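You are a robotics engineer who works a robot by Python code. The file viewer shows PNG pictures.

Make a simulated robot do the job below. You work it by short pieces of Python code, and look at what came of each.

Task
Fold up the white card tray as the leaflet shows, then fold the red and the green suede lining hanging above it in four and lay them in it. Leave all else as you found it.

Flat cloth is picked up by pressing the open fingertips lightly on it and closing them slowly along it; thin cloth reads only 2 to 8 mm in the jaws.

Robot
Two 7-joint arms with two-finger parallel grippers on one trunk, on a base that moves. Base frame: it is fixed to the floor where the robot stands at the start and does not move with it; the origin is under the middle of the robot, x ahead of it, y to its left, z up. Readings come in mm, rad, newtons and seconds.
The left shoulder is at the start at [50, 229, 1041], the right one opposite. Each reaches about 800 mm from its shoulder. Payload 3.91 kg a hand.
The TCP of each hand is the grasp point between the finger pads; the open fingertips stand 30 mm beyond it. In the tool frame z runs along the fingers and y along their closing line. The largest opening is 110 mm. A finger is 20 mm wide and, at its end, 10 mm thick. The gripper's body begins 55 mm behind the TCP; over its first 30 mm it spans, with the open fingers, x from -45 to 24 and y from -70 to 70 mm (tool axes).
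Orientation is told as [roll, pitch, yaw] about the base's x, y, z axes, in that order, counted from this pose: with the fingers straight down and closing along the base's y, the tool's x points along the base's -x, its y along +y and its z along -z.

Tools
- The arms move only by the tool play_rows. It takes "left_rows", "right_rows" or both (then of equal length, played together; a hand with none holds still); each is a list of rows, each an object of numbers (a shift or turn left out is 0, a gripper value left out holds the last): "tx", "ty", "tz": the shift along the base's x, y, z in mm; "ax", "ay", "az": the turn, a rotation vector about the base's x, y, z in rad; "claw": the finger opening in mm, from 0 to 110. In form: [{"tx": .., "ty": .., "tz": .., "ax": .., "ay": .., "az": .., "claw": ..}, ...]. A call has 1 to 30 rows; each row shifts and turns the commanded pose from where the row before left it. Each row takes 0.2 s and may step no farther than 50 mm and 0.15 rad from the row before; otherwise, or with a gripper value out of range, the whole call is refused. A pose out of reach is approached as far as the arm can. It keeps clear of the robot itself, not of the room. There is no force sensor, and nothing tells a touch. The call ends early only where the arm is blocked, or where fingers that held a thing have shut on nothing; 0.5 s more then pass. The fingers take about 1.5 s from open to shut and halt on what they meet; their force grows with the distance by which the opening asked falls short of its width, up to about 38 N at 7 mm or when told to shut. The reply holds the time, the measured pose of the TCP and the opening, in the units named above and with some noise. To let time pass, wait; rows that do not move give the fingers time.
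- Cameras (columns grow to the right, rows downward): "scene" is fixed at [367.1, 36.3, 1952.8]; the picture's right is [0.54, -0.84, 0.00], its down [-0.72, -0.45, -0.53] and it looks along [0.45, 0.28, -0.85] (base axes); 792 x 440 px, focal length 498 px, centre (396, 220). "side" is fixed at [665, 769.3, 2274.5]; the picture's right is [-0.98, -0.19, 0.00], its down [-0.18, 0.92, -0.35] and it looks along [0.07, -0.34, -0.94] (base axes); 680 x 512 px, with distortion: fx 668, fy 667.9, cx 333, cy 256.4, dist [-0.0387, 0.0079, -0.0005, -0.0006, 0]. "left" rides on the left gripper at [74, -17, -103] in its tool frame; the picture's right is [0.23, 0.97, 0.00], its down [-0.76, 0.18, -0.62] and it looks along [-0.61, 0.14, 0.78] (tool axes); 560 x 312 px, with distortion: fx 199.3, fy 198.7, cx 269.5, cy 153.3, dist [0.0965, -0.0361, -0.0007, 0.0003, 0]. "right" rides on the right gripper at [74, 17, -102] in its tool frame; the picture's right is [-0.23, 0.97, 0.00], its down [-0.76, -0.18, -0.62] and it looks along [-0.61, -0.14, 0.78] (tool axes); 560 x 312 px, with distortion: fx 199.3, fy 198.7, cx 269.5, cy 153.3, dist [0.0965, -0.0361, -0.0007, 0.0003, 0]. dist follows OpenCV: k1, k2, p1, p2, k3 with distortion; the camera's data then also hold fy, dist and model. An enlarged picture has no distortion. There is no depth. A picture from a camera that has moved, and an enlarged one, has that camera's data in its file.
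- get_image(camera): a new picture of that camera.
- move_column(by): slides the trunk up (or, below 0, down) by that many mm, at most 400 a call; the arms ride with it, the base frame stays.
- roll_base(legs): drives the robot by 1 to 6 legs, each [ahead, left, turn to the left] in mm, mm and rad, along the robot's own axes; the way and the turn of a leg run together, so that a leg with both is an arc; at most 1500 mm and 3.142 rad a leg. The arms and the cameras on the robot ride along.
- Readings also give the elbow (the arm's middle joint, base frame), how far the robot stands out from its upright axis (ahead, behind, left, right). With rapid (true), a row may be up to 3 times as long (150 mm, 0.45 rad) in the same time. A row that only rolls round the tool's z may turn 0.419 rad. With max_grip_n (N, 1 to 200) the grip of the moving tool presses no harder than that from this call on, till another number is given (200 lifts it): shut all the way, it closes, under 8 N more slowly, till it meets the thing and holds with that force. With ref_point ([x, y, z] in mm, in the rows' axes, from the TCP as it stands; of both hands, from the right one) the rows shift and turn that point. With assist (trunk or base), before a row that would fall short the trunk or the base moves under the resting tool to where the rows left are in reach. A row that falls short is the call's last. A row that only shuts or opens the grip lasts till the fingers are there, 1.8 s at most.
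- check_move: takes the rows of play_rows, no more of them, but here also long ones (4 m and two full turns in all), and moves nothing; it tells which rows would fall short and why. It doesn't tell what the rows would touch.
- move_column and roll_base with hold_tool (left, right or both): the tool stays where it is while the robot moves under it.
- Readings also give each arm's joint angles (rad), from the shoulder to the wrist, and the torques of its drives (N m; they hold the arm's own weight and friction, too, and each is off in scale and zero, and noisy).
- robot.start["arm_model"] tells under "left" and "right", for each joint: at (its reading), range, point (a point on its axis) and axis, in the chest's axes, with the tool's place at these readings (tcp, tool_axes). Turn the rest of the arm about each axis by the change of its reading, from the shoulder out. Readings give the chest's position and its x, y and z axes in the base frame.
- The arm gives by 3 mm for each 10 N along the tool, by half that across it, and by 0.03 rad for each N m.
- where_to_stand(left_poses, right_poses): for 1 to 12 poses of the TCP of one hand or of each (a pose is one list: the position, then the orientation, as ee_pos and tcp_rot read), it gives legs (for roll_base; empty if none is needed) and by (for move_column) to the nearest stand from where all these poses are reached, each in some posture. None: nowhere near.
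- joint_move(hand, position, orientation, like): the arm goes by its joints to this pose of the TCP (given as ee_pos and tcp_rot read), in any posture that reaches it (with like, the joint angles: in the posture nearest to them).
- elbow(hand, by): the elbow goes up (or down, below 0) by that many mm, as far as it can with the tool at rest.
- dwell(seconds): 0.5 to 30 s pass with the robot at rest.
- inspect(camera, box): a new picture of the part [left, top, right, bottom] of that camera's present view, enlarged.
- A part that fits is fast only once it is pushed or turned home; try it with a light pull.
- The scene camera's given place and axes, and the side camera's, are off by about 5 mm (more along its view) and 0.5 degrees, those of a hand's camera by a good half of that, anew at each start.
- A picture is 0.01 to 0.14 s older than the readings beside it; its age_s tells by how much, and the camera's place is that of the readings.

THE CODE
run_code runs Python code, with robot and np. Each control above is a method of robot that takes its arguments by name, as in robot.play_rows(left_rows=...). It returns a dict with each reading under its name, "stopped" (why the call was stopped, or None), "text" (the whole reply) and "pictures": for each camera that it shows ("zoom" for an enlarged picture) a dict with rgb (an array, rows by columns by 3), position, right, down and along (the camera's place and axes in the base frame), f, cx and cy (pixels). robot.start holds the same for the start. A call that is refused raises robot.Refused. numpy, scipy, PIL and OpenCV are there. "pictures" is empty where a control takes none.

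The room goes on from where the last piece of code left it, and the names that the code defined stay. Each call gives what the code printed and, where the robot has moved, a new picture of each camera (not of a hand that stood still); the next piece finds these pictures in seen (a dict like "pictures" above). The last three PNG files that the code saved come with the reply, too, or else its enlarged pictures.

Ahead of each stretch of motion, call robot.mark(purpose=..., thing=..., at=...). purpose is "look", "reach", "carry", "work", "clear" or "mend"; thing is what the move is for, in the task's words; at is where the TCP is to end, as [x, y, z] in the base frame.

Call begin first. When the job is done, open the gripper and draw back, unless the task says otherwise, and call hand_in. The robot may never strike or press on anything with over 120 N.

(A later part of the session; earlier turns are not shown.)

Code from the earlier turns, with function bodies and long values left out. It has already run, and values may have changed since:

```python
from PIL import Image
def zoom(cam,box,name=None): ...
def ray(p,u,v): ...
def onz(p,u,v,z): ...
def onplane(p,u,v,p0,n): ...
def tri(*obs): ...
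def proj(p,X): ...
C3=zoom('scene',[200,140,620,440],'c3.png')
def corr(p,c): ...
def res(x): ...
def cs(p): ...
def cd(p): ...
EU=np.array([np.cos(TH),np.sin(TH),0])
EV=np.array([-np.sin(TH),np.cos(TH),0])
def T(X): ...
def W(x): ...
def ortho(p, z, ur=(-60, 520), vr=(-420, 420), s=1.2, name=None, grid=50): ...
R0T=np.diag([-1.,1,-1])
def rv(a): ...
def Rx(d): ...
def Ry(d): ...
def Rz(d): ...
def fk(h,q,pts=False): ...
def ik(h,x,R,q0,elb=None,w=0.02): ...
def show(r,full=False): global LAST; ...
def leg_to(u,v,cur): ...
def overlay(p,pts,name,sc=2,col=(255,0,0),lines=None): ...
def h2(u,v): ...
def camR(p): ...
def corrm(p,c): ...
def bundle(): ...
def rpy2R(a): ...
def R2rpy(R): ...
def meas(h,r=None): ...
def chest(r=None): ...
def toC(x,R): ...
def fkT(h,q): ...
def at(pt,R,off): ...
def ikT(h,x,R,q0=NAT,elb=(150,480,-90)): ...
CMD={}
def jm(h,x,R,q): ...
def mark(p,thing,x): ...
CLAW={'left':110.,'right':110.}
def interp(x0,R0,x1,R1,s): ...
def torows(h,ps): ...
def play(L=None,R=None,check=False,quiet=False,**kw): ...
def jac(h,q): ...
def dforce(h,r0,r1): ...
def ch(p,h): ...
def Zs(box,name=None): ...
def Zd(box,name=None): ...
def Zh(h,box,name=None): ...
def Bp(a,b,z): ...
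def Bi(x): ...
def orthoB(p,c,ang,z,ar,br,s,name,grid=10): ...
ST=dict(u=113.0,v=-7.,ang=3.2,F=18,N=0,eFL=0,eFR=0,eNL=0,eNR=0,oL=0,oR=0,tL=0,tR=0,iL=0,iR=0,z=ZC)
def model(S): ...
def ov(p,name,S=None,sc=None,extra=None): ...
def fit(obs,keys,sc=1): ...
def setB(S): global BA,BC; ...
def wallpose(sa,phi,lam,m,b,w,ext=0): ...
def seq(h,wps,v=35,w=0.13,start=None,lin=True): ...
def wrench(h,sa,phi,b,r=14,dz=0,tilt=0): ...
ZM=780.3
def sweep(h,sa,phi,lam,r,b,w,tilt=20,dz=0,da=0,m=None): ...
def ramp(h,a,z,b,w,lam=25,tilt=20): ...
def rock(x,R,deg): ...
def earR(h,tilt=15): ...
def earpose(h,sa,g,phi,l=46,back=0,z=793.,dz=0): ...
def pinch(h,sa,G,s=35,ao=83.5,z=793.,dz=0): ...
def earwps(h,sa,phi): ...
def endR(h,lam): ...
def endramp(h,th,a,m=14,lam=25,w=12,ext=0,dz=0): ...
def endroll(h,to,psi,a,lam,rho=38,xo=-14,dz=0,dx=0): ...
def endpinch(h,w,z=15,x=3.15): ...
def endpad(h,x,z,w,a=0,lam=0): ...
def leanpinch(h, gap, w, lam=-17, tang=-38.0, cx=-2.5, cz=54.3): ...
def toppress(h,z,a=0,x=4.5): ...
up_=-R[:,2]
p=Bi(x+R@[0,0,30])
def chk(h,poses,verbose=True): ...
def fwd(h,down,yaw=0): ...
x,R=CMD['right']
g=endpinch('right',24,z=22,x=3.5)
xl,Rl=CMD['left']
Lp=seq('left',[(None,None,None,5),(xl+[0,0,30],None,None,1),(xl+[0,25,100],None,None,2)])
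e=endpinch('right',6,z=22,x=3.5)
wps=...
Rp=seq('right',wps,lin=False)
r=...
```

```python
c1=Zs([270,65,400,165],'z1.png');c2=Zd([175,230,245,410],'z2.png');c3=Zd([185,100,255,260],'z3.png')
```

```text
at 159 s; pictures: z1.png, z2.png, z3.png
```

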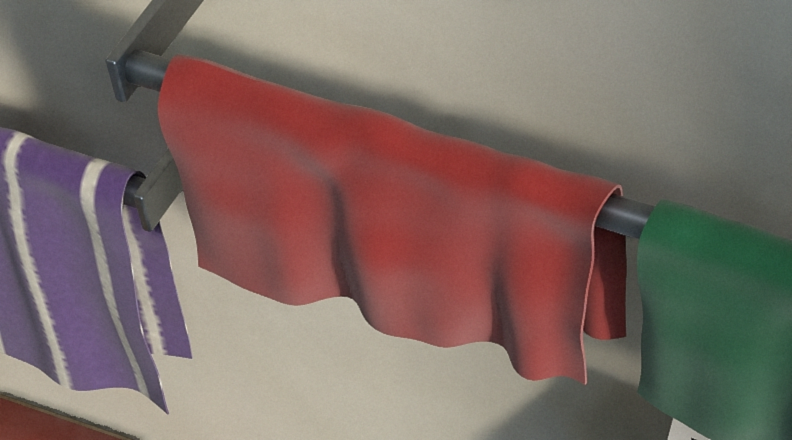

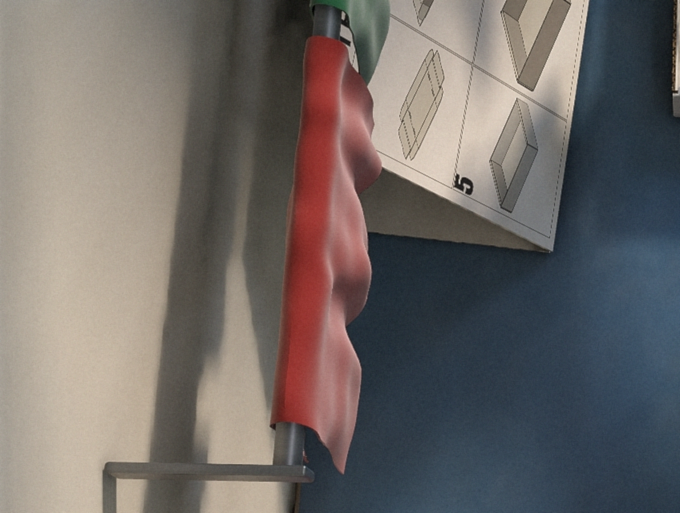

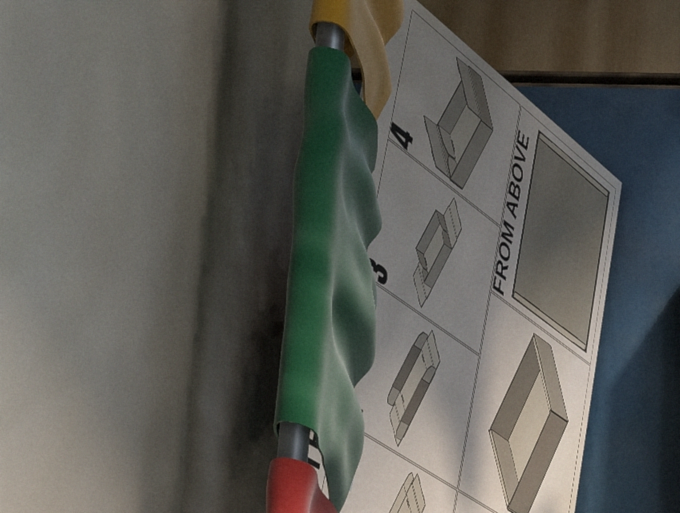

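```python
c4=Zs([375,100,515,195],'z4.png')
```

```text
at 159 s; pictures: z4.png
```

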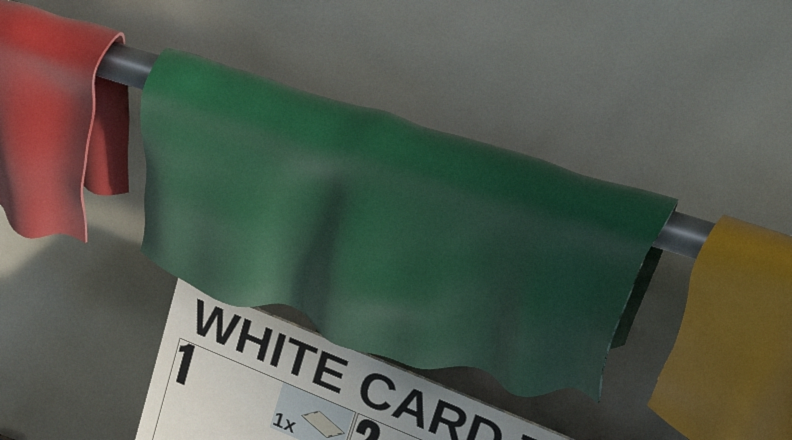

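```python
def t2(*o):
    x,e=tri(*o);return T(x).round(1),e
def onu(p,a,b,u): return T(onplane(p,a,b,W([u,0,0]),EU)).round(1)
def onv(p,a,b,v): return T(onplane(p,a,b,W([0,v,0]),EV)).round(1)
print('red LL',t2((c1,199,266),(c2,342,474)))
print('red rail R',t2((c1,615,187),(c2,325,37)),'rail L',t2((c1,180,57),(c2,290,423)))
print('grn LL',t2((c4,141,249),(c3,335,510)))
for u in (378,386,394): print(u,'red LR',onu(c1,587,384,u),'grn LR',onu(c4,601,401,u),'grnLL',onu(c4,141,249,u))
for u in (400,410,420): print(u,'red back',onu(c1,625,337,u),'grn back',onu(c4,624,345,u))
print('hem red', [onu(c1,a,b,386) for a,b in((230,280),(295,305),(345,297),(380,332),(450,347),(495,343),(530,380))])
print('side', [T(onz(c2,a,b,1125)).round(0) for a,b in((342,474),(361,385),(345,328),(370,275),(358,195),(381,168),(372,110),(358,72))])
print('side g', [T(onz(c3,a,b,1125)).round(0) for a,b in((335,510),(364,440),(355,385),(376,330),(367,248),(381,225),(371,175),(378,130),(360,95))])
print('leaflet top',t2((cs(C3),633,135),(c3,408,0)),onu(c4,178,279,430))
```

```text
red LL (array([ 390.1,  357.1, 1116.6]), [0.7, 0.7])
red rail R (array([ 396.7,  127.4, 1255.1]), [0.8, 0.8]) rail L (array([ 397.9,  347.6, 1250.7]), [1.9, 1.9])
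grn LL (array([ 393.1,  112.4, 1129.5]), [2.5, 2.5])
378 red LR [ 378.   134.8 1138.5] grn LR [ 378.  -108.9 1144.3] grnLL [ 378.   108.3 1146. ]
386 red LR [ 386.   138.6 1128. ] grn LR [ 386.  -108.4 1133.8] grnLL [ 386.   111.7 1135.5]
394 red LR [ 394.   142.3 1117.4] grn LR [ 394.  -107.8 1123.3] grnLL [ 394.   115.1 1125. ]
400 red back [ 400.   124.1 1154.1] grn back [ 400.  -110.3 1158.4]
410 red back [ 410.   128.4 1141.6] grn back [ 410.  -109.6 1146. ]
420 red back [ 420.   132.7 1129.1] grn back [ 420.  -109.  1133.5]
hem red [array([ 386. ,  337.3, 1118.1]), array([ 386. ,  300.6, 1115.1]), array([ 386. ,  269.7, 1134.3]), array([ 386. ,  252.5, 1115.8]), array([ 386.,  213., 1122.]), array([ 386. ,  187.5, 1136.4]), array([ 386. ,  169.6, 1116.6])]
side [array([ 389.,  358., 1125.]), array([ 382.,  304., 1125.]), array([ 395.,  269., 1125.]), array([ 382.,  236., 1125.]), array([ 394.,  184., 1125.]), array([ 381.,  166., 1125.]), array([ 389.,  128., 1125.]), array([ 400.,  102., 1125.])]
side g [array([ 396.,  109., 1125.]), array([ 383.,   66., 1125.]), array([ 390.,   31., 1125.]), array([ 381.,   -4., 1125.]), array([ 390.,  -58., 1125.]), array([ 383.,  -73., 1125.]), array([ 391., -107., 1125.]), array([ 389., -138., 1125.]), array([ 402., -162., 1125.])]
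leaflet top (array([ 398.4, -294.1, 1042.6]), [10.0, 10.0]) [ 430.   110.4 1064.1]
at 159 s; pictures: none, as the robot has not moved
```

```python
def base_to(u,v):
    x0={h:meas(h) for h in('left','right')}
    c,A=chest();th=np.arctan2(A[1,0],A[0,0])
    leg=leg_to(u,v,(c[0],c[1],th));print('leg',leg)
    r=robot.roll_base(legs=[leg]);show(r)
    c1,A1=chest();print('chest',T(c1),np.degrees(np.arctan2(A1[1,0],A1[0,0]))-9.9)
    for h in x0: CMD[h]=meas(h)
    return r
x,R=CMD['right']
mark('reach','red suede lining',[370,155,1125])
r=play(R=seq('right',[(x+[-8,0,45],Rz(24)@R,44,3)]),quiet=True)
r=base_to(-358,178)
def up(h,g): return fwd(h,-g)
def tipat(p,R): return at(p,R,[0,0,30])
G=40
pre={'left':np.array([345,332,1092.]),'right':np.array([345,155,1092.])}
P={}
for h in pre:
    x,R=CMD[h];Rm=fwd(h,35);xm=(x+pre[h])/2+[10,0,0]
    P[h]=seq(h,[(xm,Rm,44,9),(tipat(pre[h],up(h,G)),up(h,G),44,10)])
    print(h,len(P[h]))
r=play(P['left'],P['right'],check=True)
```

```text
lag right [ 0.4 -0.8 -2.7] [ 0.  0. -2.]
leg [-34.83079835478255, 203.44025369395598, -0.0028172710906521625]
t=162.9 stopped=None
 left T=[ 30.6 264.4 906.2] w=70.3 q=[ 1.29  0.84 -1.51  2.05  1.53 -1.07 -0.4 ] tq=[12.51  0.58  5.71  0.55  0.24  0.21 -0.13]
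 right T=[ 77.5 -15.  934.9] w=43.7 q=[ 1.53  0.84 -1.61  1.9   1.52 -1.51  0.65] tq=[ 9.74  2.18  7.57  0.06  0.15 -0.14  0.05]
chest [-357.85  177.34 1152.9 ] 0.13785108355648568
left 19
right 21
every row is in reach
at 163 s; pictures: scene, right, left, side
```

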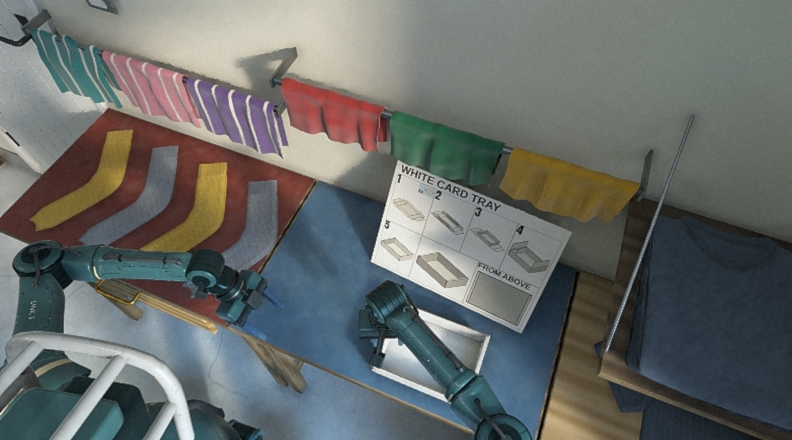

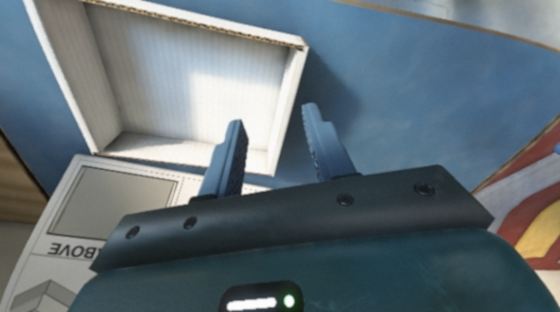

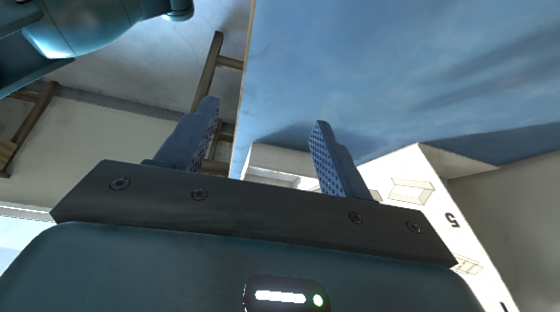

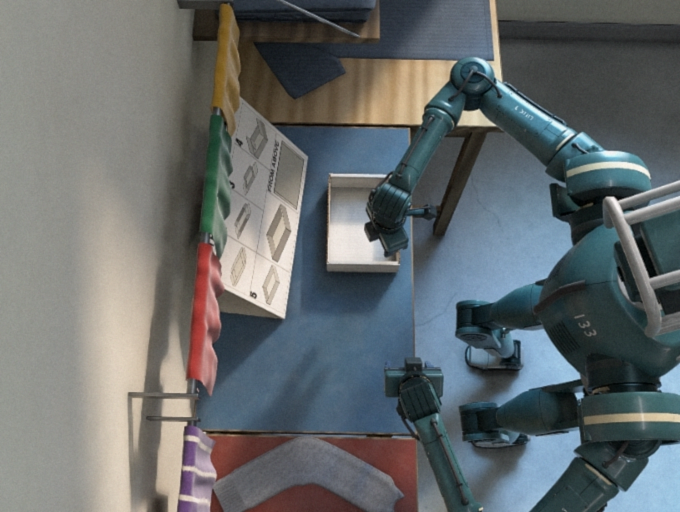

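```python
import inspect as _i
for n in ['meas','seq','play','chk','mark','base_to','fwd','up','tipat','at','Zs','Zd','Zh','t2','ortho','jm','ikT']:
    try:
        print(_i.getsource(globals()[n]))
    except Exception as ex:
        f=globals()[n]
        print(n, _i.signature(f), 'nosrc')
print({h:(np.round(CMD[h][0],1)) for h in CMD}, CLAW)
print(len(P['left']),len(P['right']))
print(pre)
a=Zs([270,65,400,165],'red_s')
b=Zd([0,0,680,512],'side_all')
c=Zs([0,0,792,440],'scene_all')
```

```text
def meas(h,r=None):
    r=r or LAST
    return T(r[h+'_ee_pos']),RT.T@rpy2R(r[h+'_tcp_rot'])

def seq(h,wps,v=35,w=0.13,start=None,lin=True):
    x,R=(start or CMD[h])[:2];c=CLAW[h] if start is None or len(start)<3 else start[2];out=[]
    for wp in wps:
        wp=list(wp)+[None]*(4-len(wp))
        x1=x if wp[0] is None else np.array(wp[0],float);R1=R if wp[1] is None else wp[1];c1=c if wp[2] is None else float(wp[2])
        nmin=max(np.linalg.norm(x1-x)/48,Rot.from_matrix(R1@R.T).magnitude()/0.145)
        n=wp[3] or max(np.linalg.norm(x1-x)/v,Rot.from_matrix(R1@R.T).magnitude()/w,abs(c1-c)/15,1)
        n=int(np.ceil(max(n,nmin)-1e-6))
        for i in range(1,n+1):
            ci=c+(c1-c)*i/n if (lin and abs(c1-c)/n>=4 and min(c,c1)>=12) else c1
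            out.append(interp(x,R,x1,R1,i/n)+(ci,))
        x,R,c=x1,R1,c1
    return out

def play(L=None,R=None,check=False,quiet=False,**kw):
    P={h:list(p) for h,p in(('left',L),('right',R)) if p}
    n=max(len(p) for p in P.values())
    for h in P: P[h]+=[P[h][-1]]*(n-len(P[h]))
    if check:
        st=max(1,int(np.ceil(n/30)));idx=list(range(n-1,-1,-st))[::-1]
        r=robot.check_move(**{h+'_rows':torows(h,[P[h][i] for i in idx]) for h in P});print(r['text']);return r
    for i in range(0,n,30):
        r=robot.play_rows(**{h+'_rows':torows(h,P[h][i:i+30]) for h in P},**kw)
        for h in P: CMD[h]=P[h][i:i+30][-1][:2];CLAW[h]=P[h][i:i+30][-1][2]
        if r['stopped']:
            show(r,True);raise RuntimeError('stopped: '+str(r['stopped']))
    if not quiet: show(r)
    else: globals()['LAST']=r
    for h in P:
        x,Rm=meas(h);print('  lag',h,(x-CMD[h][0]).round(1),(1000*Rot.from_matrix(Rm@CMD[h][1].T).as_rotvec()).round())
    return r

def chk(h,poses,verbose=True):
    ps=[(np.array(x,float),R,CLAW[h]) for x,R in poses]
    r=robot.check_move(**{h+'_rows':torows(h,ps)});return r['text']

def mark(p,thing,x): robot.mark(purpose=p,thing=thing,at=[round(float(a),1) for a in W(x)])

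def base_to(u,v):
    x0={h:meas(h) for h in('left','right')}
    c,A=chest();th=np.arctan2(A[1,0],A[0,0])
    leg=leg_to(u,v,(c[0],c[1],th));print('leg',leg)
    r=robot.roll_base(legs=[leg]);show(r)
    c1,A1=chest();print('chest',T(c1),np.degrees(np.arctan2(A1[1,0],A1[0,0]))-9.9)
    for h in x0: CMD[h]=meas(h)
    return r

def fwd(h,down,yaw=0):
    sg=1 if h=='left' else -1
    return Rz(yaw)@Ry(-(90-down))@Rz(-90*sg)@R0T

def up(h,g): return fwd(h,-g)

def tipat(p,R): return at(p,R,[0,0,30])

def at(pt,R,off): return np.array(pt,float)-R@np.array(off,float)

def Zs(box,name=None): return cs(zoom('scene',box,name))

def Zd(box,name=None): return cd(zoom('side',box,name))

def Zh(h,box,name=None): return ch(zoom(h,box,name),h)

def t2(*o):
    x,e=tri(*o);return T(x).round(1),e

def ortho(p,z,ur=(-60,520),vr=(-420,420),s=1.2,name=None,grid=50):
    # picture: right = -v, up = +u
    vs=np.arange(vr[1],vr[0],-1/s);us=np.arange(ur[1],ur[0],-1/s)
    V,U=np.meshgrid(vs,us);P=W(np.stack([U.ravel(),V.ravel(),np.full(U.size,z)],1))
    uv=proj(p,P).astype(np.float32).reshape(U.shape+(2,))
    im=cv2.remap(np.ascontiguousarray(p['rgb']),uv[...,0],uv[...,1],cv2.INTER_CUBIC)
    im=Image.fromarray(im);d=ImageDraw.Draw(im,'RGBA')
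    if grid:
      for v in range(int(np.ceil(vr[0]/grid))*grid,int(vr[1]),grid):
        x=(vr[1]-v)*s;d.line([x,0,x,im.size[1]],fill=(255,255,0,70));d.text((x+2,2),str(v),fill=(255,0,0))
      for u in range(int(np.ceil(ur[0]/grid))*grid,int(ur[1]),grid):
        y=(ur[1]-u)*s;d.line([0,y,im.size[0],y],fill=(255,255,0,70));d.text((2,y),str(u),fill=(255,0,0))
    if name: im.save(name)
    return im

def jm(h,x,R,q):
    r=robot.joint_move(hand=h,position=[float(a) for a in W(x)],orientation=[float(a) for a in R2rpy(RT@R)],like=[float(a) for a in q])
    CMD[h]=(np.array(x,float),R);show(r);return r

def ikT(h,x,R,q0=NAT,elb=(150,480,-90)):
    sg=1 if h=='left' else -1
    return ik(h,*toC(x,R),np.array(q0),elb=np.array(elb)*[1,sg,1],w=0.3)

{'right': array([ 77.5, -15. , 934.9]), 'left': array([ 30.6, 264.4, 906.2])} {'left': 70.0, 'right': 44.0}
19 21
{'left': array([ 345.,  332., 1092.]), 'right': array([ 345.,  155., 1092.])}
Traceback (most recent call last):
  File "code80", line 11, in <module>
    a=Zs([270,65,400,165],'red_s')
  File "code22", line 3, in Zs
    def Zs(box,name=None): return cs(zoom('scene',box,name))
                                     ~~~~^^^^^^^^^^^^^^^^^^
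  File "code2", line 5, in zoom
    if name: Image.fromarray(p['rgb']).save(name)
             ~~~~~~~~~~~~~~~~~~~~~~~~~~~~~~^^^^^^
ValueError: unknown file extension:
at 163 s; pictures: 276_zoom.png
```

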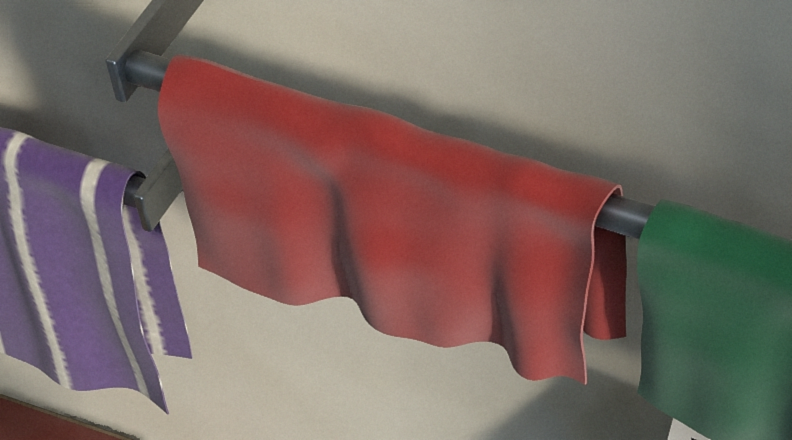

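```python
b=Zd([0,0,680,512],'side_all.png')
c=Zs([0,0,792,440],'scene_all.png')
for h in P:
    print(h)
    for x,R_,c_ in P[h][::3]+[P[h][-1]]:
        print(np.round(x), np.round(R_[:,2],2), np.round(R_[:,1],2), c_)
```

```text
left
[ 49. 268. 917.] [ 0.11 -0.42 -0.9 ] [0.99 0.04 0.1 ] 44.0
[105. 279. 947.] [ 0.41 -0.27 -0.87] [0.91 0.07 0.41] 44.0
[161. 291. 978.] [ 0.68 -0.1  -0.73] [0.73 0.05 0.68] 44.0
[ 210.  302. 1006.] [ 0.89  0.   -0.46] [0.46 0.   0.89] 44.0
[ 247.  312. 1029.] [ 1.    0.   -0.09] [0.09 0.   1.  ] 44.0
[ 285.  322. 1051.] [0.95 0.   0.3 ] [-0.3   0.    0.95] 44.0
[ 322.  332. 1073.] [0.77 0.   0.64] [-0.64  0.    0.77] 44.0
[ 322.  332. 1073.] [0.77 0.   0.64] [-0.64  0.    0.77] 44.0
right
[ 91.  -7. 942.] [ 0.08 -0.05 -1.  ] [-0.48  0.87 -0.08] 44.0
[130.  16. 963.] [ 0.33 -0.13 -0.93] [-0.66  0.67 -0.33] 44.0
[169.  39. 985.] [ 0.57 -0.13 -0.81] [-0.71  0.4  -0.57] 44.0
[ 208.   62. 1006.] [ 0.77 -0.05 -0.64] [-0.63  0.1  -0.77] 44.0
[ 241.   87. 1025.] [ 0.94  0.   -0.34] [-0.34  0.   -0.94] 44.0
[ 272.  113. 1043.] [1.   0.   0.04] [ 0.04  0.   -1.  ] 44.0
[ 302.  138. 1061.] [0.91 0.   0.42] [ 0.42  0.   -0.91] 44.0
[ 322.  155. 1073.] [0.77 0.   0.64] [ 0.64  0.   -0.77] 44.0
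at 163 s; pictures: side_all.png, scene_all.png
```

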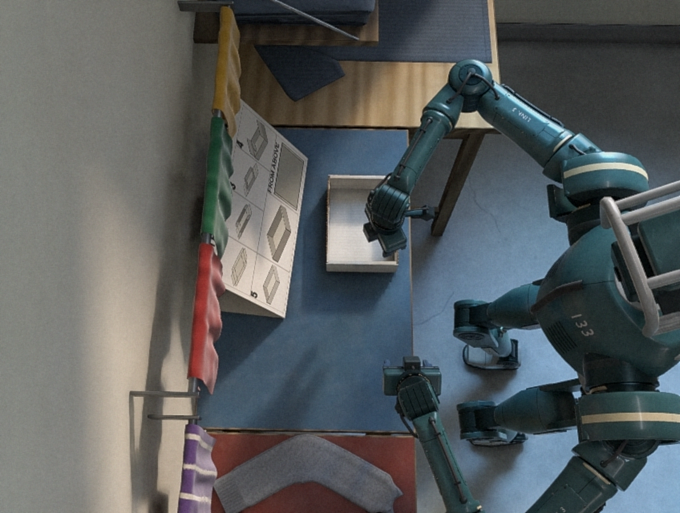

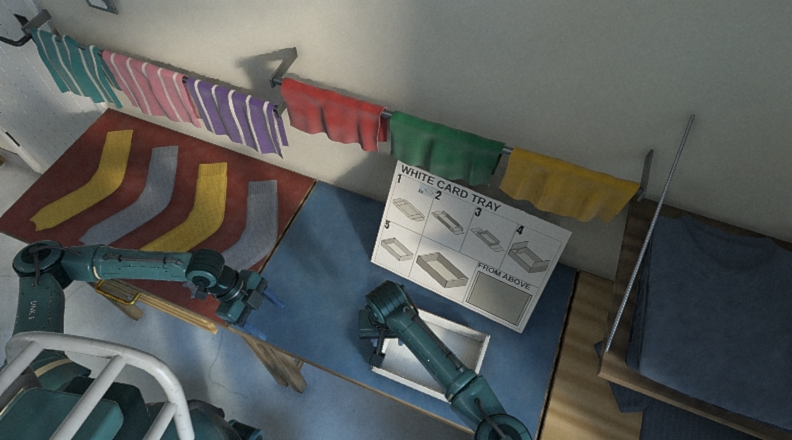

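```python
mark('reach','red suede lining',P['right'][-1][0])
r=play(P['left'],P['right'])
```

```text
t=167.5 stopped=None
 left T=[ 322.5  332.1 1072.5] w=44.4 q=[ 1.27  0.42 -1.75  1.17 -1.11 -1.31  0.82] tq=[17.92  0.85  5.39 -0.03 -0.42 -0.66 -0.2 ]
 right T=[ 321.6  156.  1071.7] w=43.7 q=[ 1.38  0.03 -2.03  0.91 -0.79 -1.45  0.8 ] tq=[13.21  0.39  5.43 -1.89 -0.45 -0.8   0.04]
  lag left [ 0.5  0.1 -0.2] [ 4.  2. -2.]
  lag right [-0.4  1.  -1. ] [ 0. -4.  0.]
at 167 s; pictures: scene, right, left, side
```

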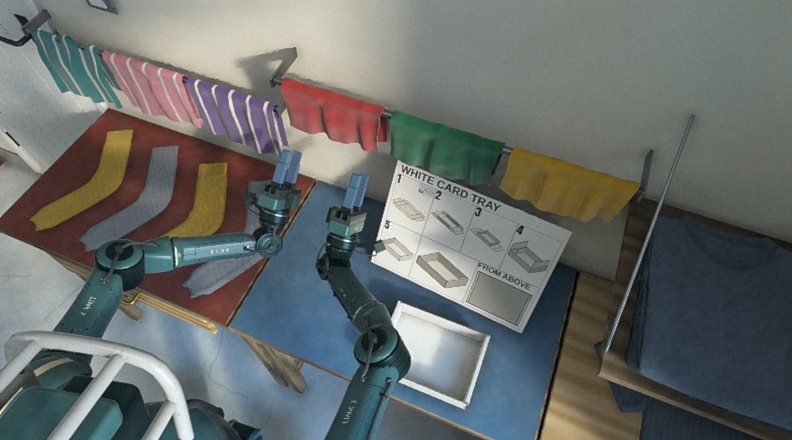

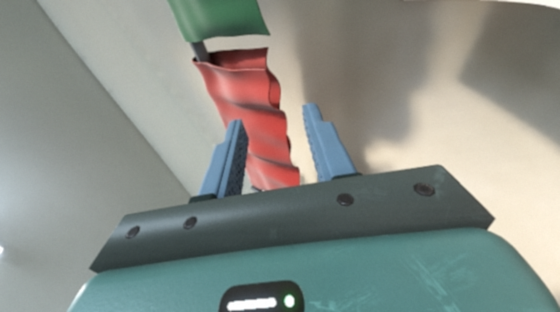

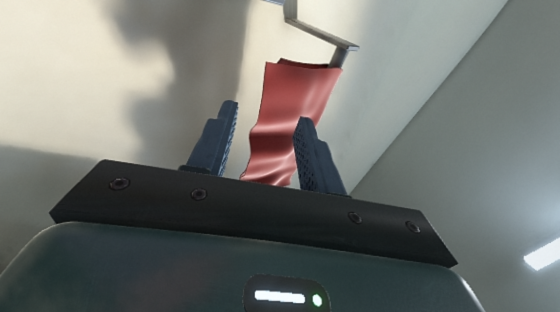

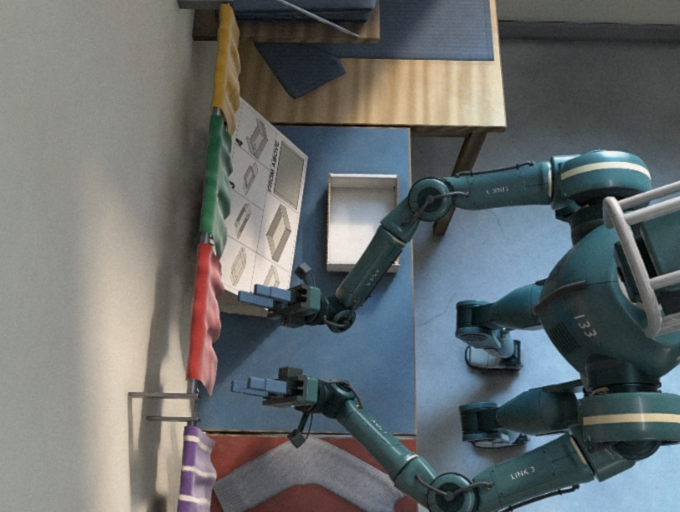

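```python
pl=Zh('left',[200,30,380,200],'l.png')
pr=Zh('right',[170,20,350,200],'r.png')
ps=Zs([270,65,400,165],'red_s.png')
print(pl['rgb'].shape,pr['rgb'].shape)
```

```text
(312, 560, 3) (312, 560, 3)
at 167 s; pictures: l.png, r.png, red_s.png
```

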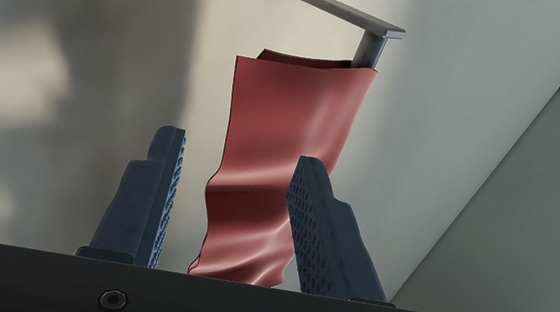

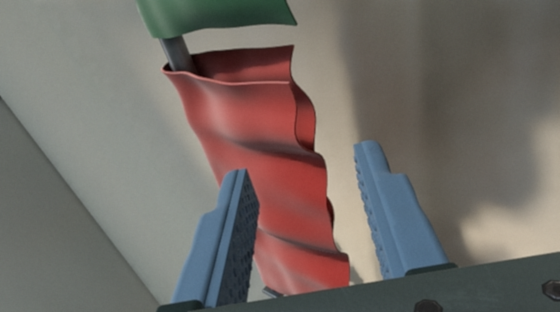

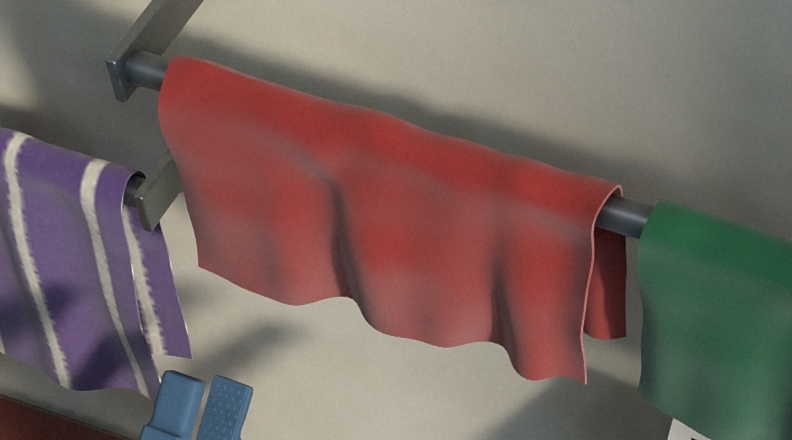

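```python
print('front left corner',t2((pl,237,56),(ps,199,266)))
print('front right corner',t2((pr,291,83),(ps,586,383)))
print('back right corner',t2((pr,294,45),(ps,626,337)))
print('top right',t2((pr,163,68),(ps,620,187)))
print('top left',t2((pl,378,69),(ps,176,57)))
# hem line: intersect rays from scene with the left camera's hem curve
def curve_match(pa,ptsa,pb,ptsb):
    out=[]
    B=np.array(ptsb,float)
    dens=np.concatenate([np.linspace(B[i],B[i+1],30) for i in range(len(B)-1)])
    for a in ptsa:
        best=[]
        for b in dens:
            x,e=tri((pa,*a),(pb,*b));best.append((np.max(e),T(x)))
        best.sort(key=lambda z:z[0]);out.append(best[0]);print(a,best[0][1].round(1),round(best[0][0],2))
    return out
hemS=[(199,266),(240,288),(275,302),(300,305),(325,298),(345,296),(357,303),(368,322),(385,334),(420,342),(450,347),(480,342),(503,345),(513,362),(525,379),(545,380),(565,376),(586,383)]
print('left');_=curve_match(pl,[(237,56),(233,85),(230,115),(226,145),(218,170),(208,183)],ps,hemS[:8])
print('right');_=curve_match(pr,[(291,83),(296,100),(295,125),(299,143),(315,152),(325,162),(327,195)],ps,hemS[8:])
for nm,pp,px in (('back left',pl,(265,49)),):
    for u in (400,405,410,415): print(nm,u,onu(pp,*px,u))
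```

```text
front left corner (array([ 389.4,  358.5, 1117.1]), [1.2, 1.2])
front right corner (array([ 389.1,  138. , 1125.5]), [2.3, 2.3])
back right corner (array([ 412.5,  126.4, 1139.4]), [2.4, 2.4])
top right (array([ 396.8,  126.6, 1256. ]), [2.1, 2.1])
top left (array([ 394.8,  348. , 1255.3]), [2.4, 2.4])
left
(237, 56) [ 389.4  358.5 1117.1] 1.2
(233, 85) [ 387.2  347.  1117. ] 0.0
(230, 115) [ 384.5  333.2 1116.9] 0.2
(226, 145) [ 383.   317.1 1117.1] 0.1
(218, 170) [ 384.6  301.  1116.9] 0.1
(208, 183) [ 393.1  286.2 1119.3] 0.0
right
(291, 83) [ 389.1  138.  1125.5] 2.3
(296, 100) [ 389.4  144.5 1124.1] 0.1
(295, 125) [ 385.   156.5 1124.9] 0.1
(299, 143) [ 382.5  165.6 1122.7] 0.0
(315, 152) [ 386.3  172.2 1115.9] 0.0
(325, 162) [ 394.1  183.3 1117.1] 0.0
(327, 195) [ 392.7  206.7 1119.9] 0.1
back left 400 [ 400.   359.5 1145.6]
back left 405 [ 405.   357.9 1150.8]
back left 410 [ 410.   356.3 1156. ]
back left 415 [ 415.   354.7 1161.3]
at 167 s; pictures: none, as the robot has not moved
```

```python
gp={'left':np.array([388,339,1148.]),'right':np.array([388,158,1153.])}
PP={}
for h in gp:
    Rg=up(h,40)
    PP[h]=seq(h,[(tipat(gp[h]+[-10,0,-27],Rg),Rg,44,3),(tipat(gp[h],Rg),Rg,44,3)])
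play(PP['left'],PP['right'],check=True)
mark('reach','red suede lining',PP['right'][-1][0])
r=play(PP['left'],PP['right'])
pl=Zh('left',[170,40,400,230],'l.png')
pr=Zh('right',[150,40,380,230],'r.png')
ps=Zs([270,65,400,165],'red_s.png')
```

```text
every row is in reach
t=169.2 stopped=None
 left T=[ 365.4  340.  1129.2] w=44.4 q=[ 1.36  0.37 -1.7   1.02 -1.09 -1.15  0.86] tq=[18.42  0.73  5.06 -0.41 -0.48 -0.76 -0.13]
 right T=[ 364.8  158.8 1133.2] w=43.7 q=[ 1.45 -0.04 -1.97  0.72 -0.77 -1.26  0.83] tq=[13.87  0.18  4.83 -3.1  -0.62 -0.72  0.09]
  lag left [0.4 1.  0.5] [2. 3. 0.]
  lag right [-0.2  0.8 -0.5] [ 2. -0. -2.]
at 170 s; pictures: scene, right, left, side, l.png, r.png, red_s.png
```

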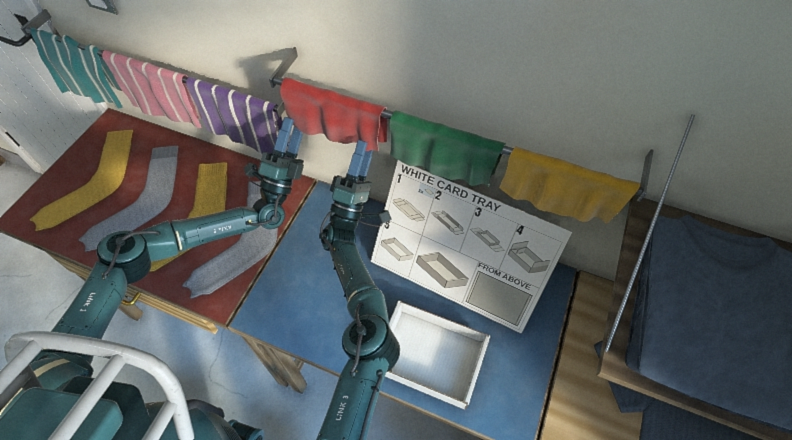

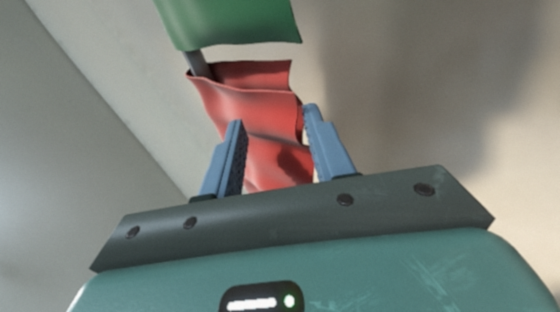

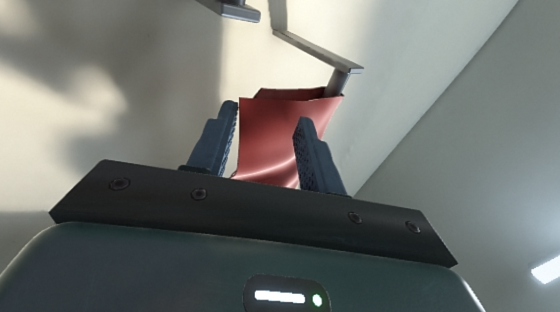

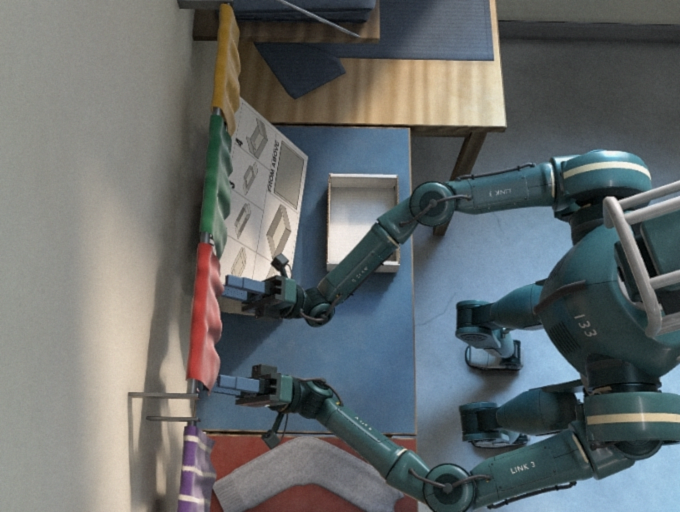

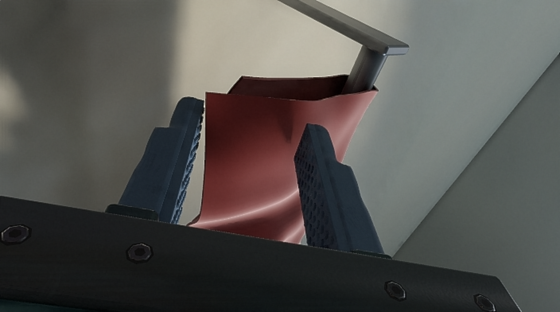

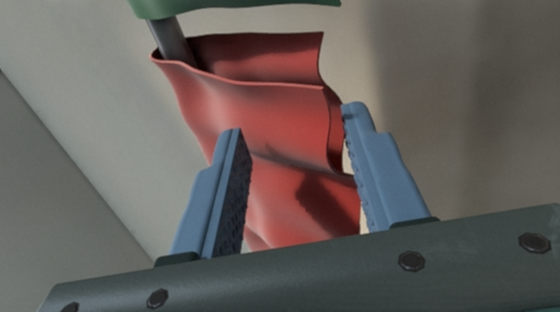

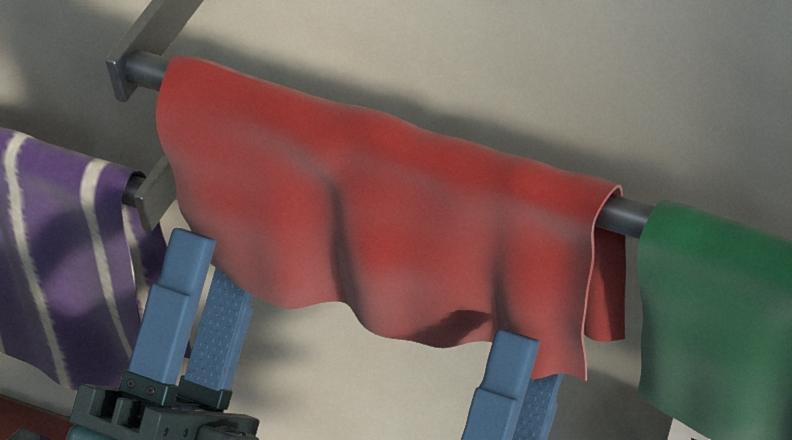

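```python
mark('work','red suede lining',CMD['right'][0])
r=play(seq('left',[(None,None,0,1)]),seq('right',[(None,None,0,1)]))
pl=Zh('left',[170,40,400,230],'l.png')
pr=Zh('right',[150,40,380,230],'r.png')
ps=Zs([270,65,400,165],'red_s.png')
```

```text
t=171.7 stopped=None
 left T=[ 365.3  340.2 1128.8] w=10.8 q=[ 1.36  0.37 -1.7   1.02 -1.09 -1.15  0.87] tq=[18.66  0.33  5.22 -0.57 -0.43 -0.71 -0.16]
 right T=[ 364.7  158.9 1132.8] w=1.9 q=[ 1.45 -0.04 -1.97  0.72 -0.77 -1.26  0.83] tq=[14.17  0.9   4.61 -2.56 -0.57 -0.75  0.02]
  lag left [0.3 1.2 0.1] [2. 3. 0.]
  lag right [-0.3  0.9 -0.9] [ 2. -0. -2.]
at 172 s; pictures: scene, right, left, side, l.png, r.png, red_s.png
```

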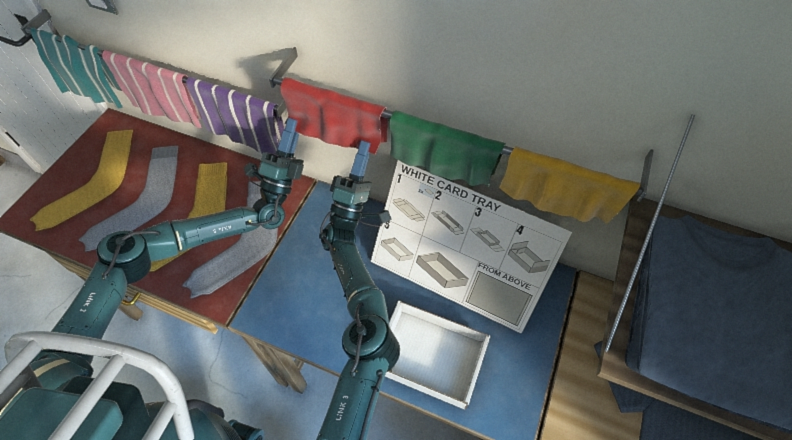

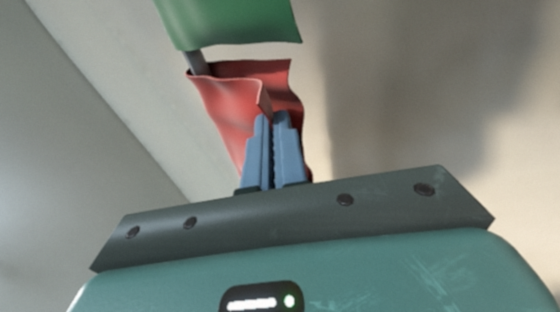

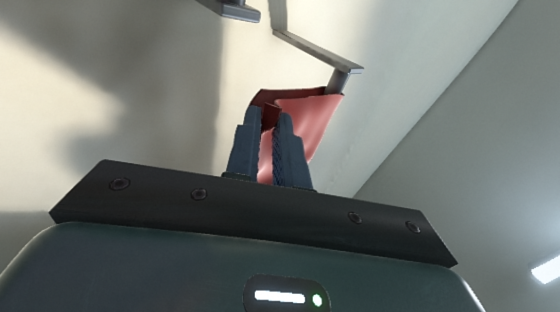

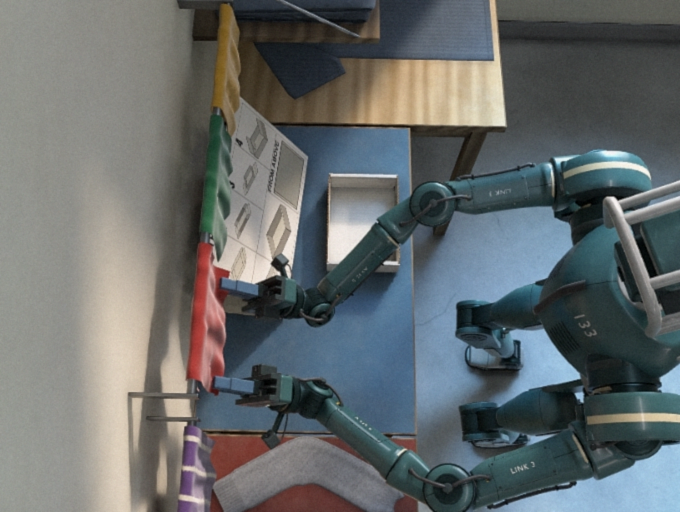

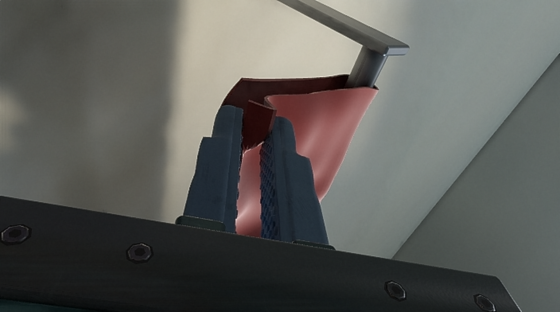

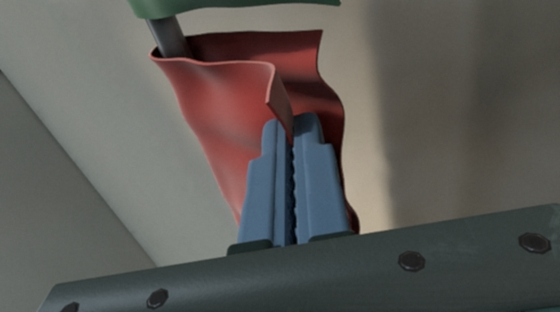

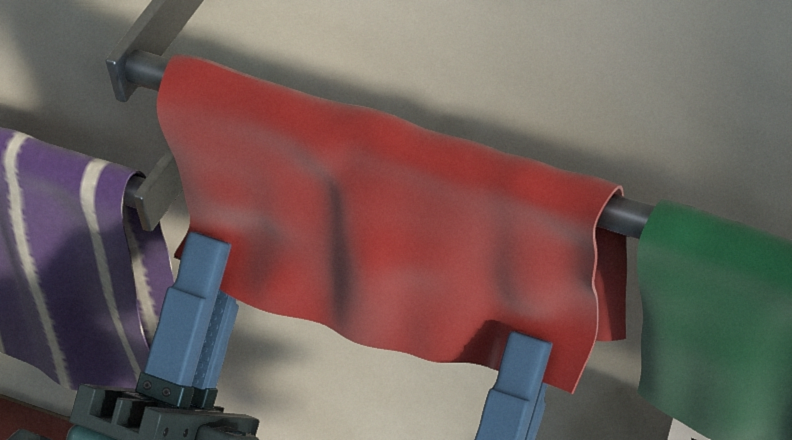

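```python
pl=Zh('left',[235,80,315,160],'l.png')
ps=Zs([275,105,315,140],'red_s.png')
pd=Zd([185,360,255,410],'red_d.png')
r=robot.get_image(camera='left');print(r['text'][:400])
```

```text
taken
at 172 s; pictures: l.png, red_s.png, red_d.png
```

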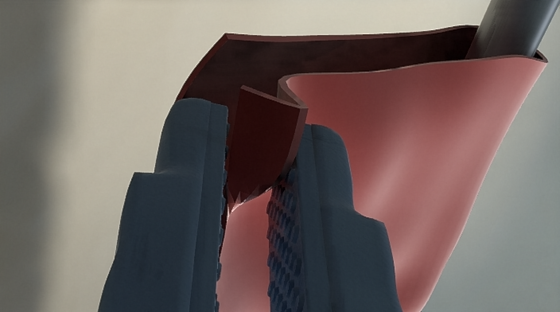

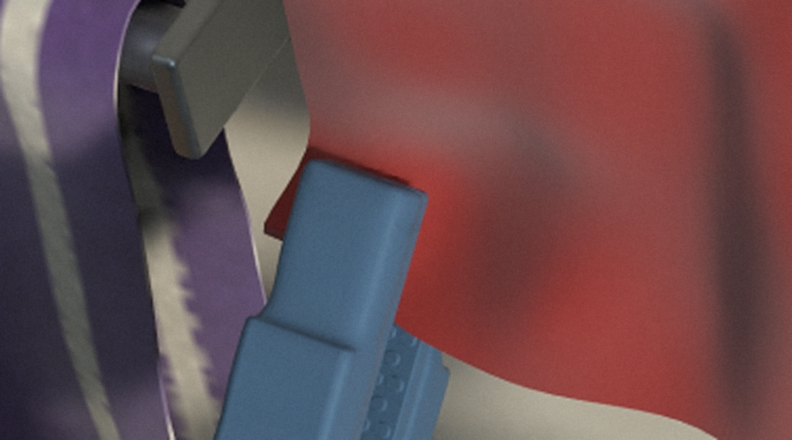

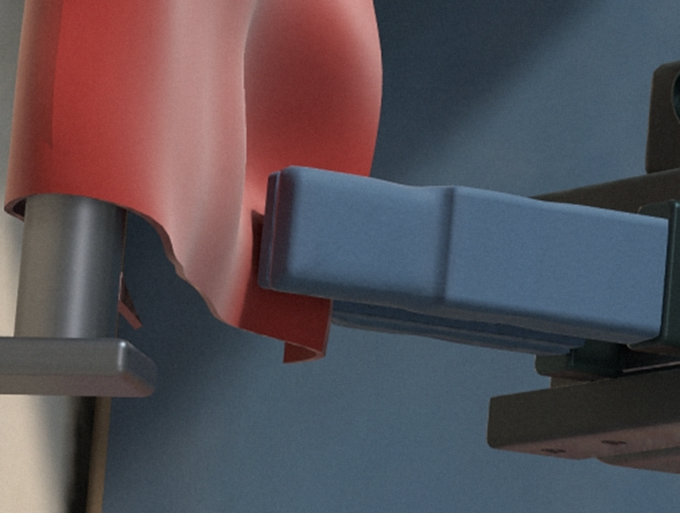

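```python
def pair(m,s,psi,dl,dz=0,off=(0,0,0)):
    out={}
    for h,sg in(('left',1),('right',-1)):
        R_=Rz(psi)@fwd(h,dl)
        tip=np.array(m,float)+np.array(off)+sg*s/2*(Rz(psi)@np.array([0,1,0.]))+np.array([0,0,sg*dz/2])
        out[h]=(tipat(tip,R_),R_)
    return out
def pairpath(keys,ns):
    # keys: list of (mu,mv,mz,s,psi,delta,dz)
    rows={'left':[],'right':[]}
    for a,b,n in zip(keys[:-1],keys[1:],ns):
        for i in range(1,n+1):
            k=np.array(a,float)+(np.array(b,float)-np.array(a,float))*i/n
            p=pair(k[:3],k[3],k[4],k[5],k[6])
            for h in rows: rows[h].append(p[h]+(CLAW[h],))
    return rows
def chk2(rows):
    r=robot.check_move(**{h+'_rows':torows(h,rows[h]) for h in rows});return r['text']
K0=(388,248.5,1150.5,181,0,-40,-5)
for psi,sgn in((-90,1),(90,-1)):
  for dv in (0,107):
    for a in (125,200):
      for th in (25,45):
        ks=[K0,(300,248,1190,185,0,-10,0),(190,248,1190,190,0,35,0),(120,248+dv,1120,190,0,90,0),(80,a+dv,1040,190,psi,90,0),(80,a+130+dv,900,190,psi,90,0),(80,a+20+dv,797,190,psi,90+sgn*th,0)]
        t=chk2(pairpath(ks,[2,3,4,8,3,4]))
        print(psi,dv,a,th,t[:330].replace('\n',' '))
```

```text
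-90 0 125 25 left hand would fall short: row 24 (row 24: joint 2 at its end (1 is at the shoulder); short by 14.0 mm and 0.035 rad; no clear posture reaches the last pose from here; it does with the base 100.0 mm ahead and 0.0 to the left; it does with the tool turned by [0.087, -0.471, -0.227] rad about the base axes; with assist the robot 
-90 0 125 45 left hand would fall short: row 23, 24 (row 23: joint 2 at its end (1 is at the shoulder); short by 10.0 mm and 0.052 rad; no clear posture reaches the last pose from here; it does with the base 71.0 mm ahead and -71.0 to the left and the trunk moved by -300.0; with assist the robot looks for a place from which the rows are in r
-90 0 200 25 every row is in reach
-90 0 200 45 left hand would fall short: row 24 (row 24: joint 2 at its end (1 is at the shoulder); short by 15.0 mm and 0.07 rad; no clear posture reaches the last pose from here; it does with the base 100.0 mm ahead and 0.0 to the left; it does with the tool turned by [0.07, -0.367, -0.367] rad about the base axes; with assist the robot lo
-90 107 125 25 every row is in reach
-90 107 125 45 every row is in reach
-90 107 200 25 right hand would fall short: row 20 (row 20: joint 2 at its end (1 is at the shoulder); short by 65.0 mm and 0.0 rad; another posture of the arm reaches the last pose; with assist the robot looks for a place from which the rows are in reach)
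-90 107 200 45 right hand would fall short: row 20, 21 (row 20: joint 2 at its end (1 is at the shoulder); short by 65.0 mm and 0.0 rad; another posture of the arm reaches the last pose; with assist the robot looks for a place from which the rows are in reach)
90 0 125 25 every row is in reach
90 0 125 45 every row is in reach
90 0 200 25 right hand would fall short: row 20 (row 20: joint 2 at its end (1 is at the shoulder); short by 29.0 mm and 0.0 rad; another posture of the arm reaches the last pose; with assist the robot looks for a place from which the rows are in reach)
90 0 200 45 right hand would fall short: row 20 (row 20: joint 2 at its end (1 is at the shoulder); short by 29.0 mm and 0.0 rad; another posture of the arm reaches the last pose; with assist the robot looks for a place from which the rows are in reach)
90 107 125 25 right hand would fall short: row 19, 20, 21 (row 19: joint 2 at its end (1 is at the shoulder); short by 12.0 mm and 0.0 rad; another posture of the arm reaches the last pose; with assist the robot looks for a place from which the rows are in reach)
90 107 125 45 right hand would fall short: row 19, 20, 21 (row 19: joint 2 at its end (1 is at the shoulder); short by 12.0 mm and 0.0 rad; another posture of the arm reaches the last pose; with assist the robot looks for a place from which the rows are in reach)
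90 107 200 25 right hand would fall short: row 17, 18, 19, 20, 21, 22 (row 17: joint 2 at its end (1 is at the shoulder); short by 13.0 mm and 0.157 rad; another posture of the arm reaches the last pose; with assist the robot looks for a place from which the rows are in reach)
90 107 200 45 right hand would fall short: row 17, 18, 19, 20, 21, 22 (row 17: joint 2 at its end (1 is at the shoulder); short by 13.0 mm and 0.157 rad; another posture of the arm reaches the last pose; with assist the robot looks for a place from which the rows are in reach)
at 172 s; pictures: scene, side
```

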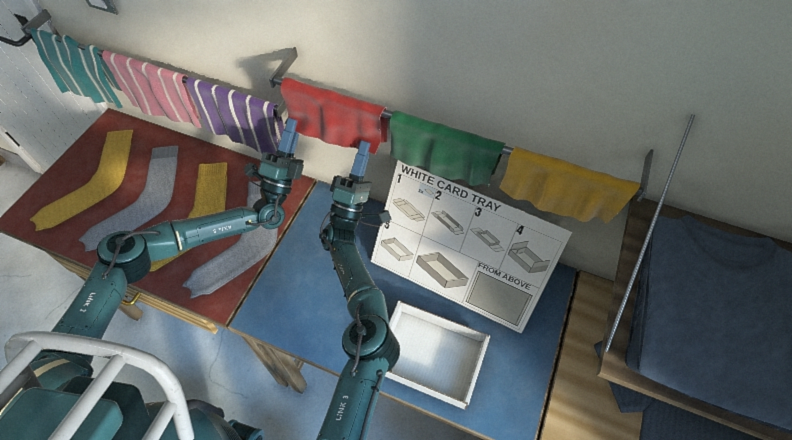

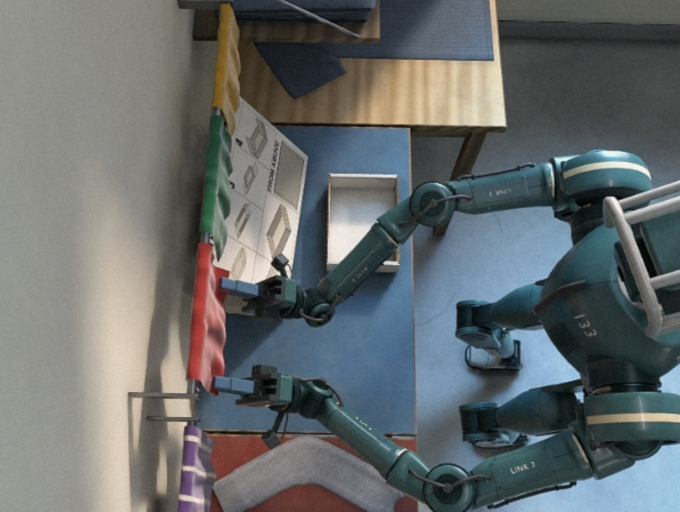

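```python
ks=[K0,(330,248,1180,183,0,-15,0),(250,248,1190,185,0,15,0),(180,248,1170,185,0,45,0),(130,248,1130,185,0,72,0),(110,248,1090,185,0,90,0)]
rows=pairpath(ks,[4,4,4,4,3])
print(chk2(rows))
mark('carry','red suede lining',rows['right'][-1][0])
r=play(rows['left'],rows['right'])
KC=ks[-1]
```

```text
every row is in reach
t=176.0 stopped=None
 left T=[ 109.7  341.2 1119.8] w=2.6 q=[ 1.86  0.64 -1.48  1.61  1.82 -1.82 -0.56] tq=[15.11 -0.18  5.86 -1.6  -0.03 -0.09 -0.11]
 right T=[ 110.   156.3 1118.8] w=1.9 q=[ 1.84  0.25 -1.45  1.4   1.8  -1.8  -0.38] tq=[12.19  2.11  7.13 -1.76 -0.02 -0.22  0.11]
  lag left [-0.3  0.7 -0.2] [ 0.  0. -5.]
  lag right [-0.   0.8 -1.2] [-0.  2.  3.]
at 176 s; pictures: scene, right, left, side
```

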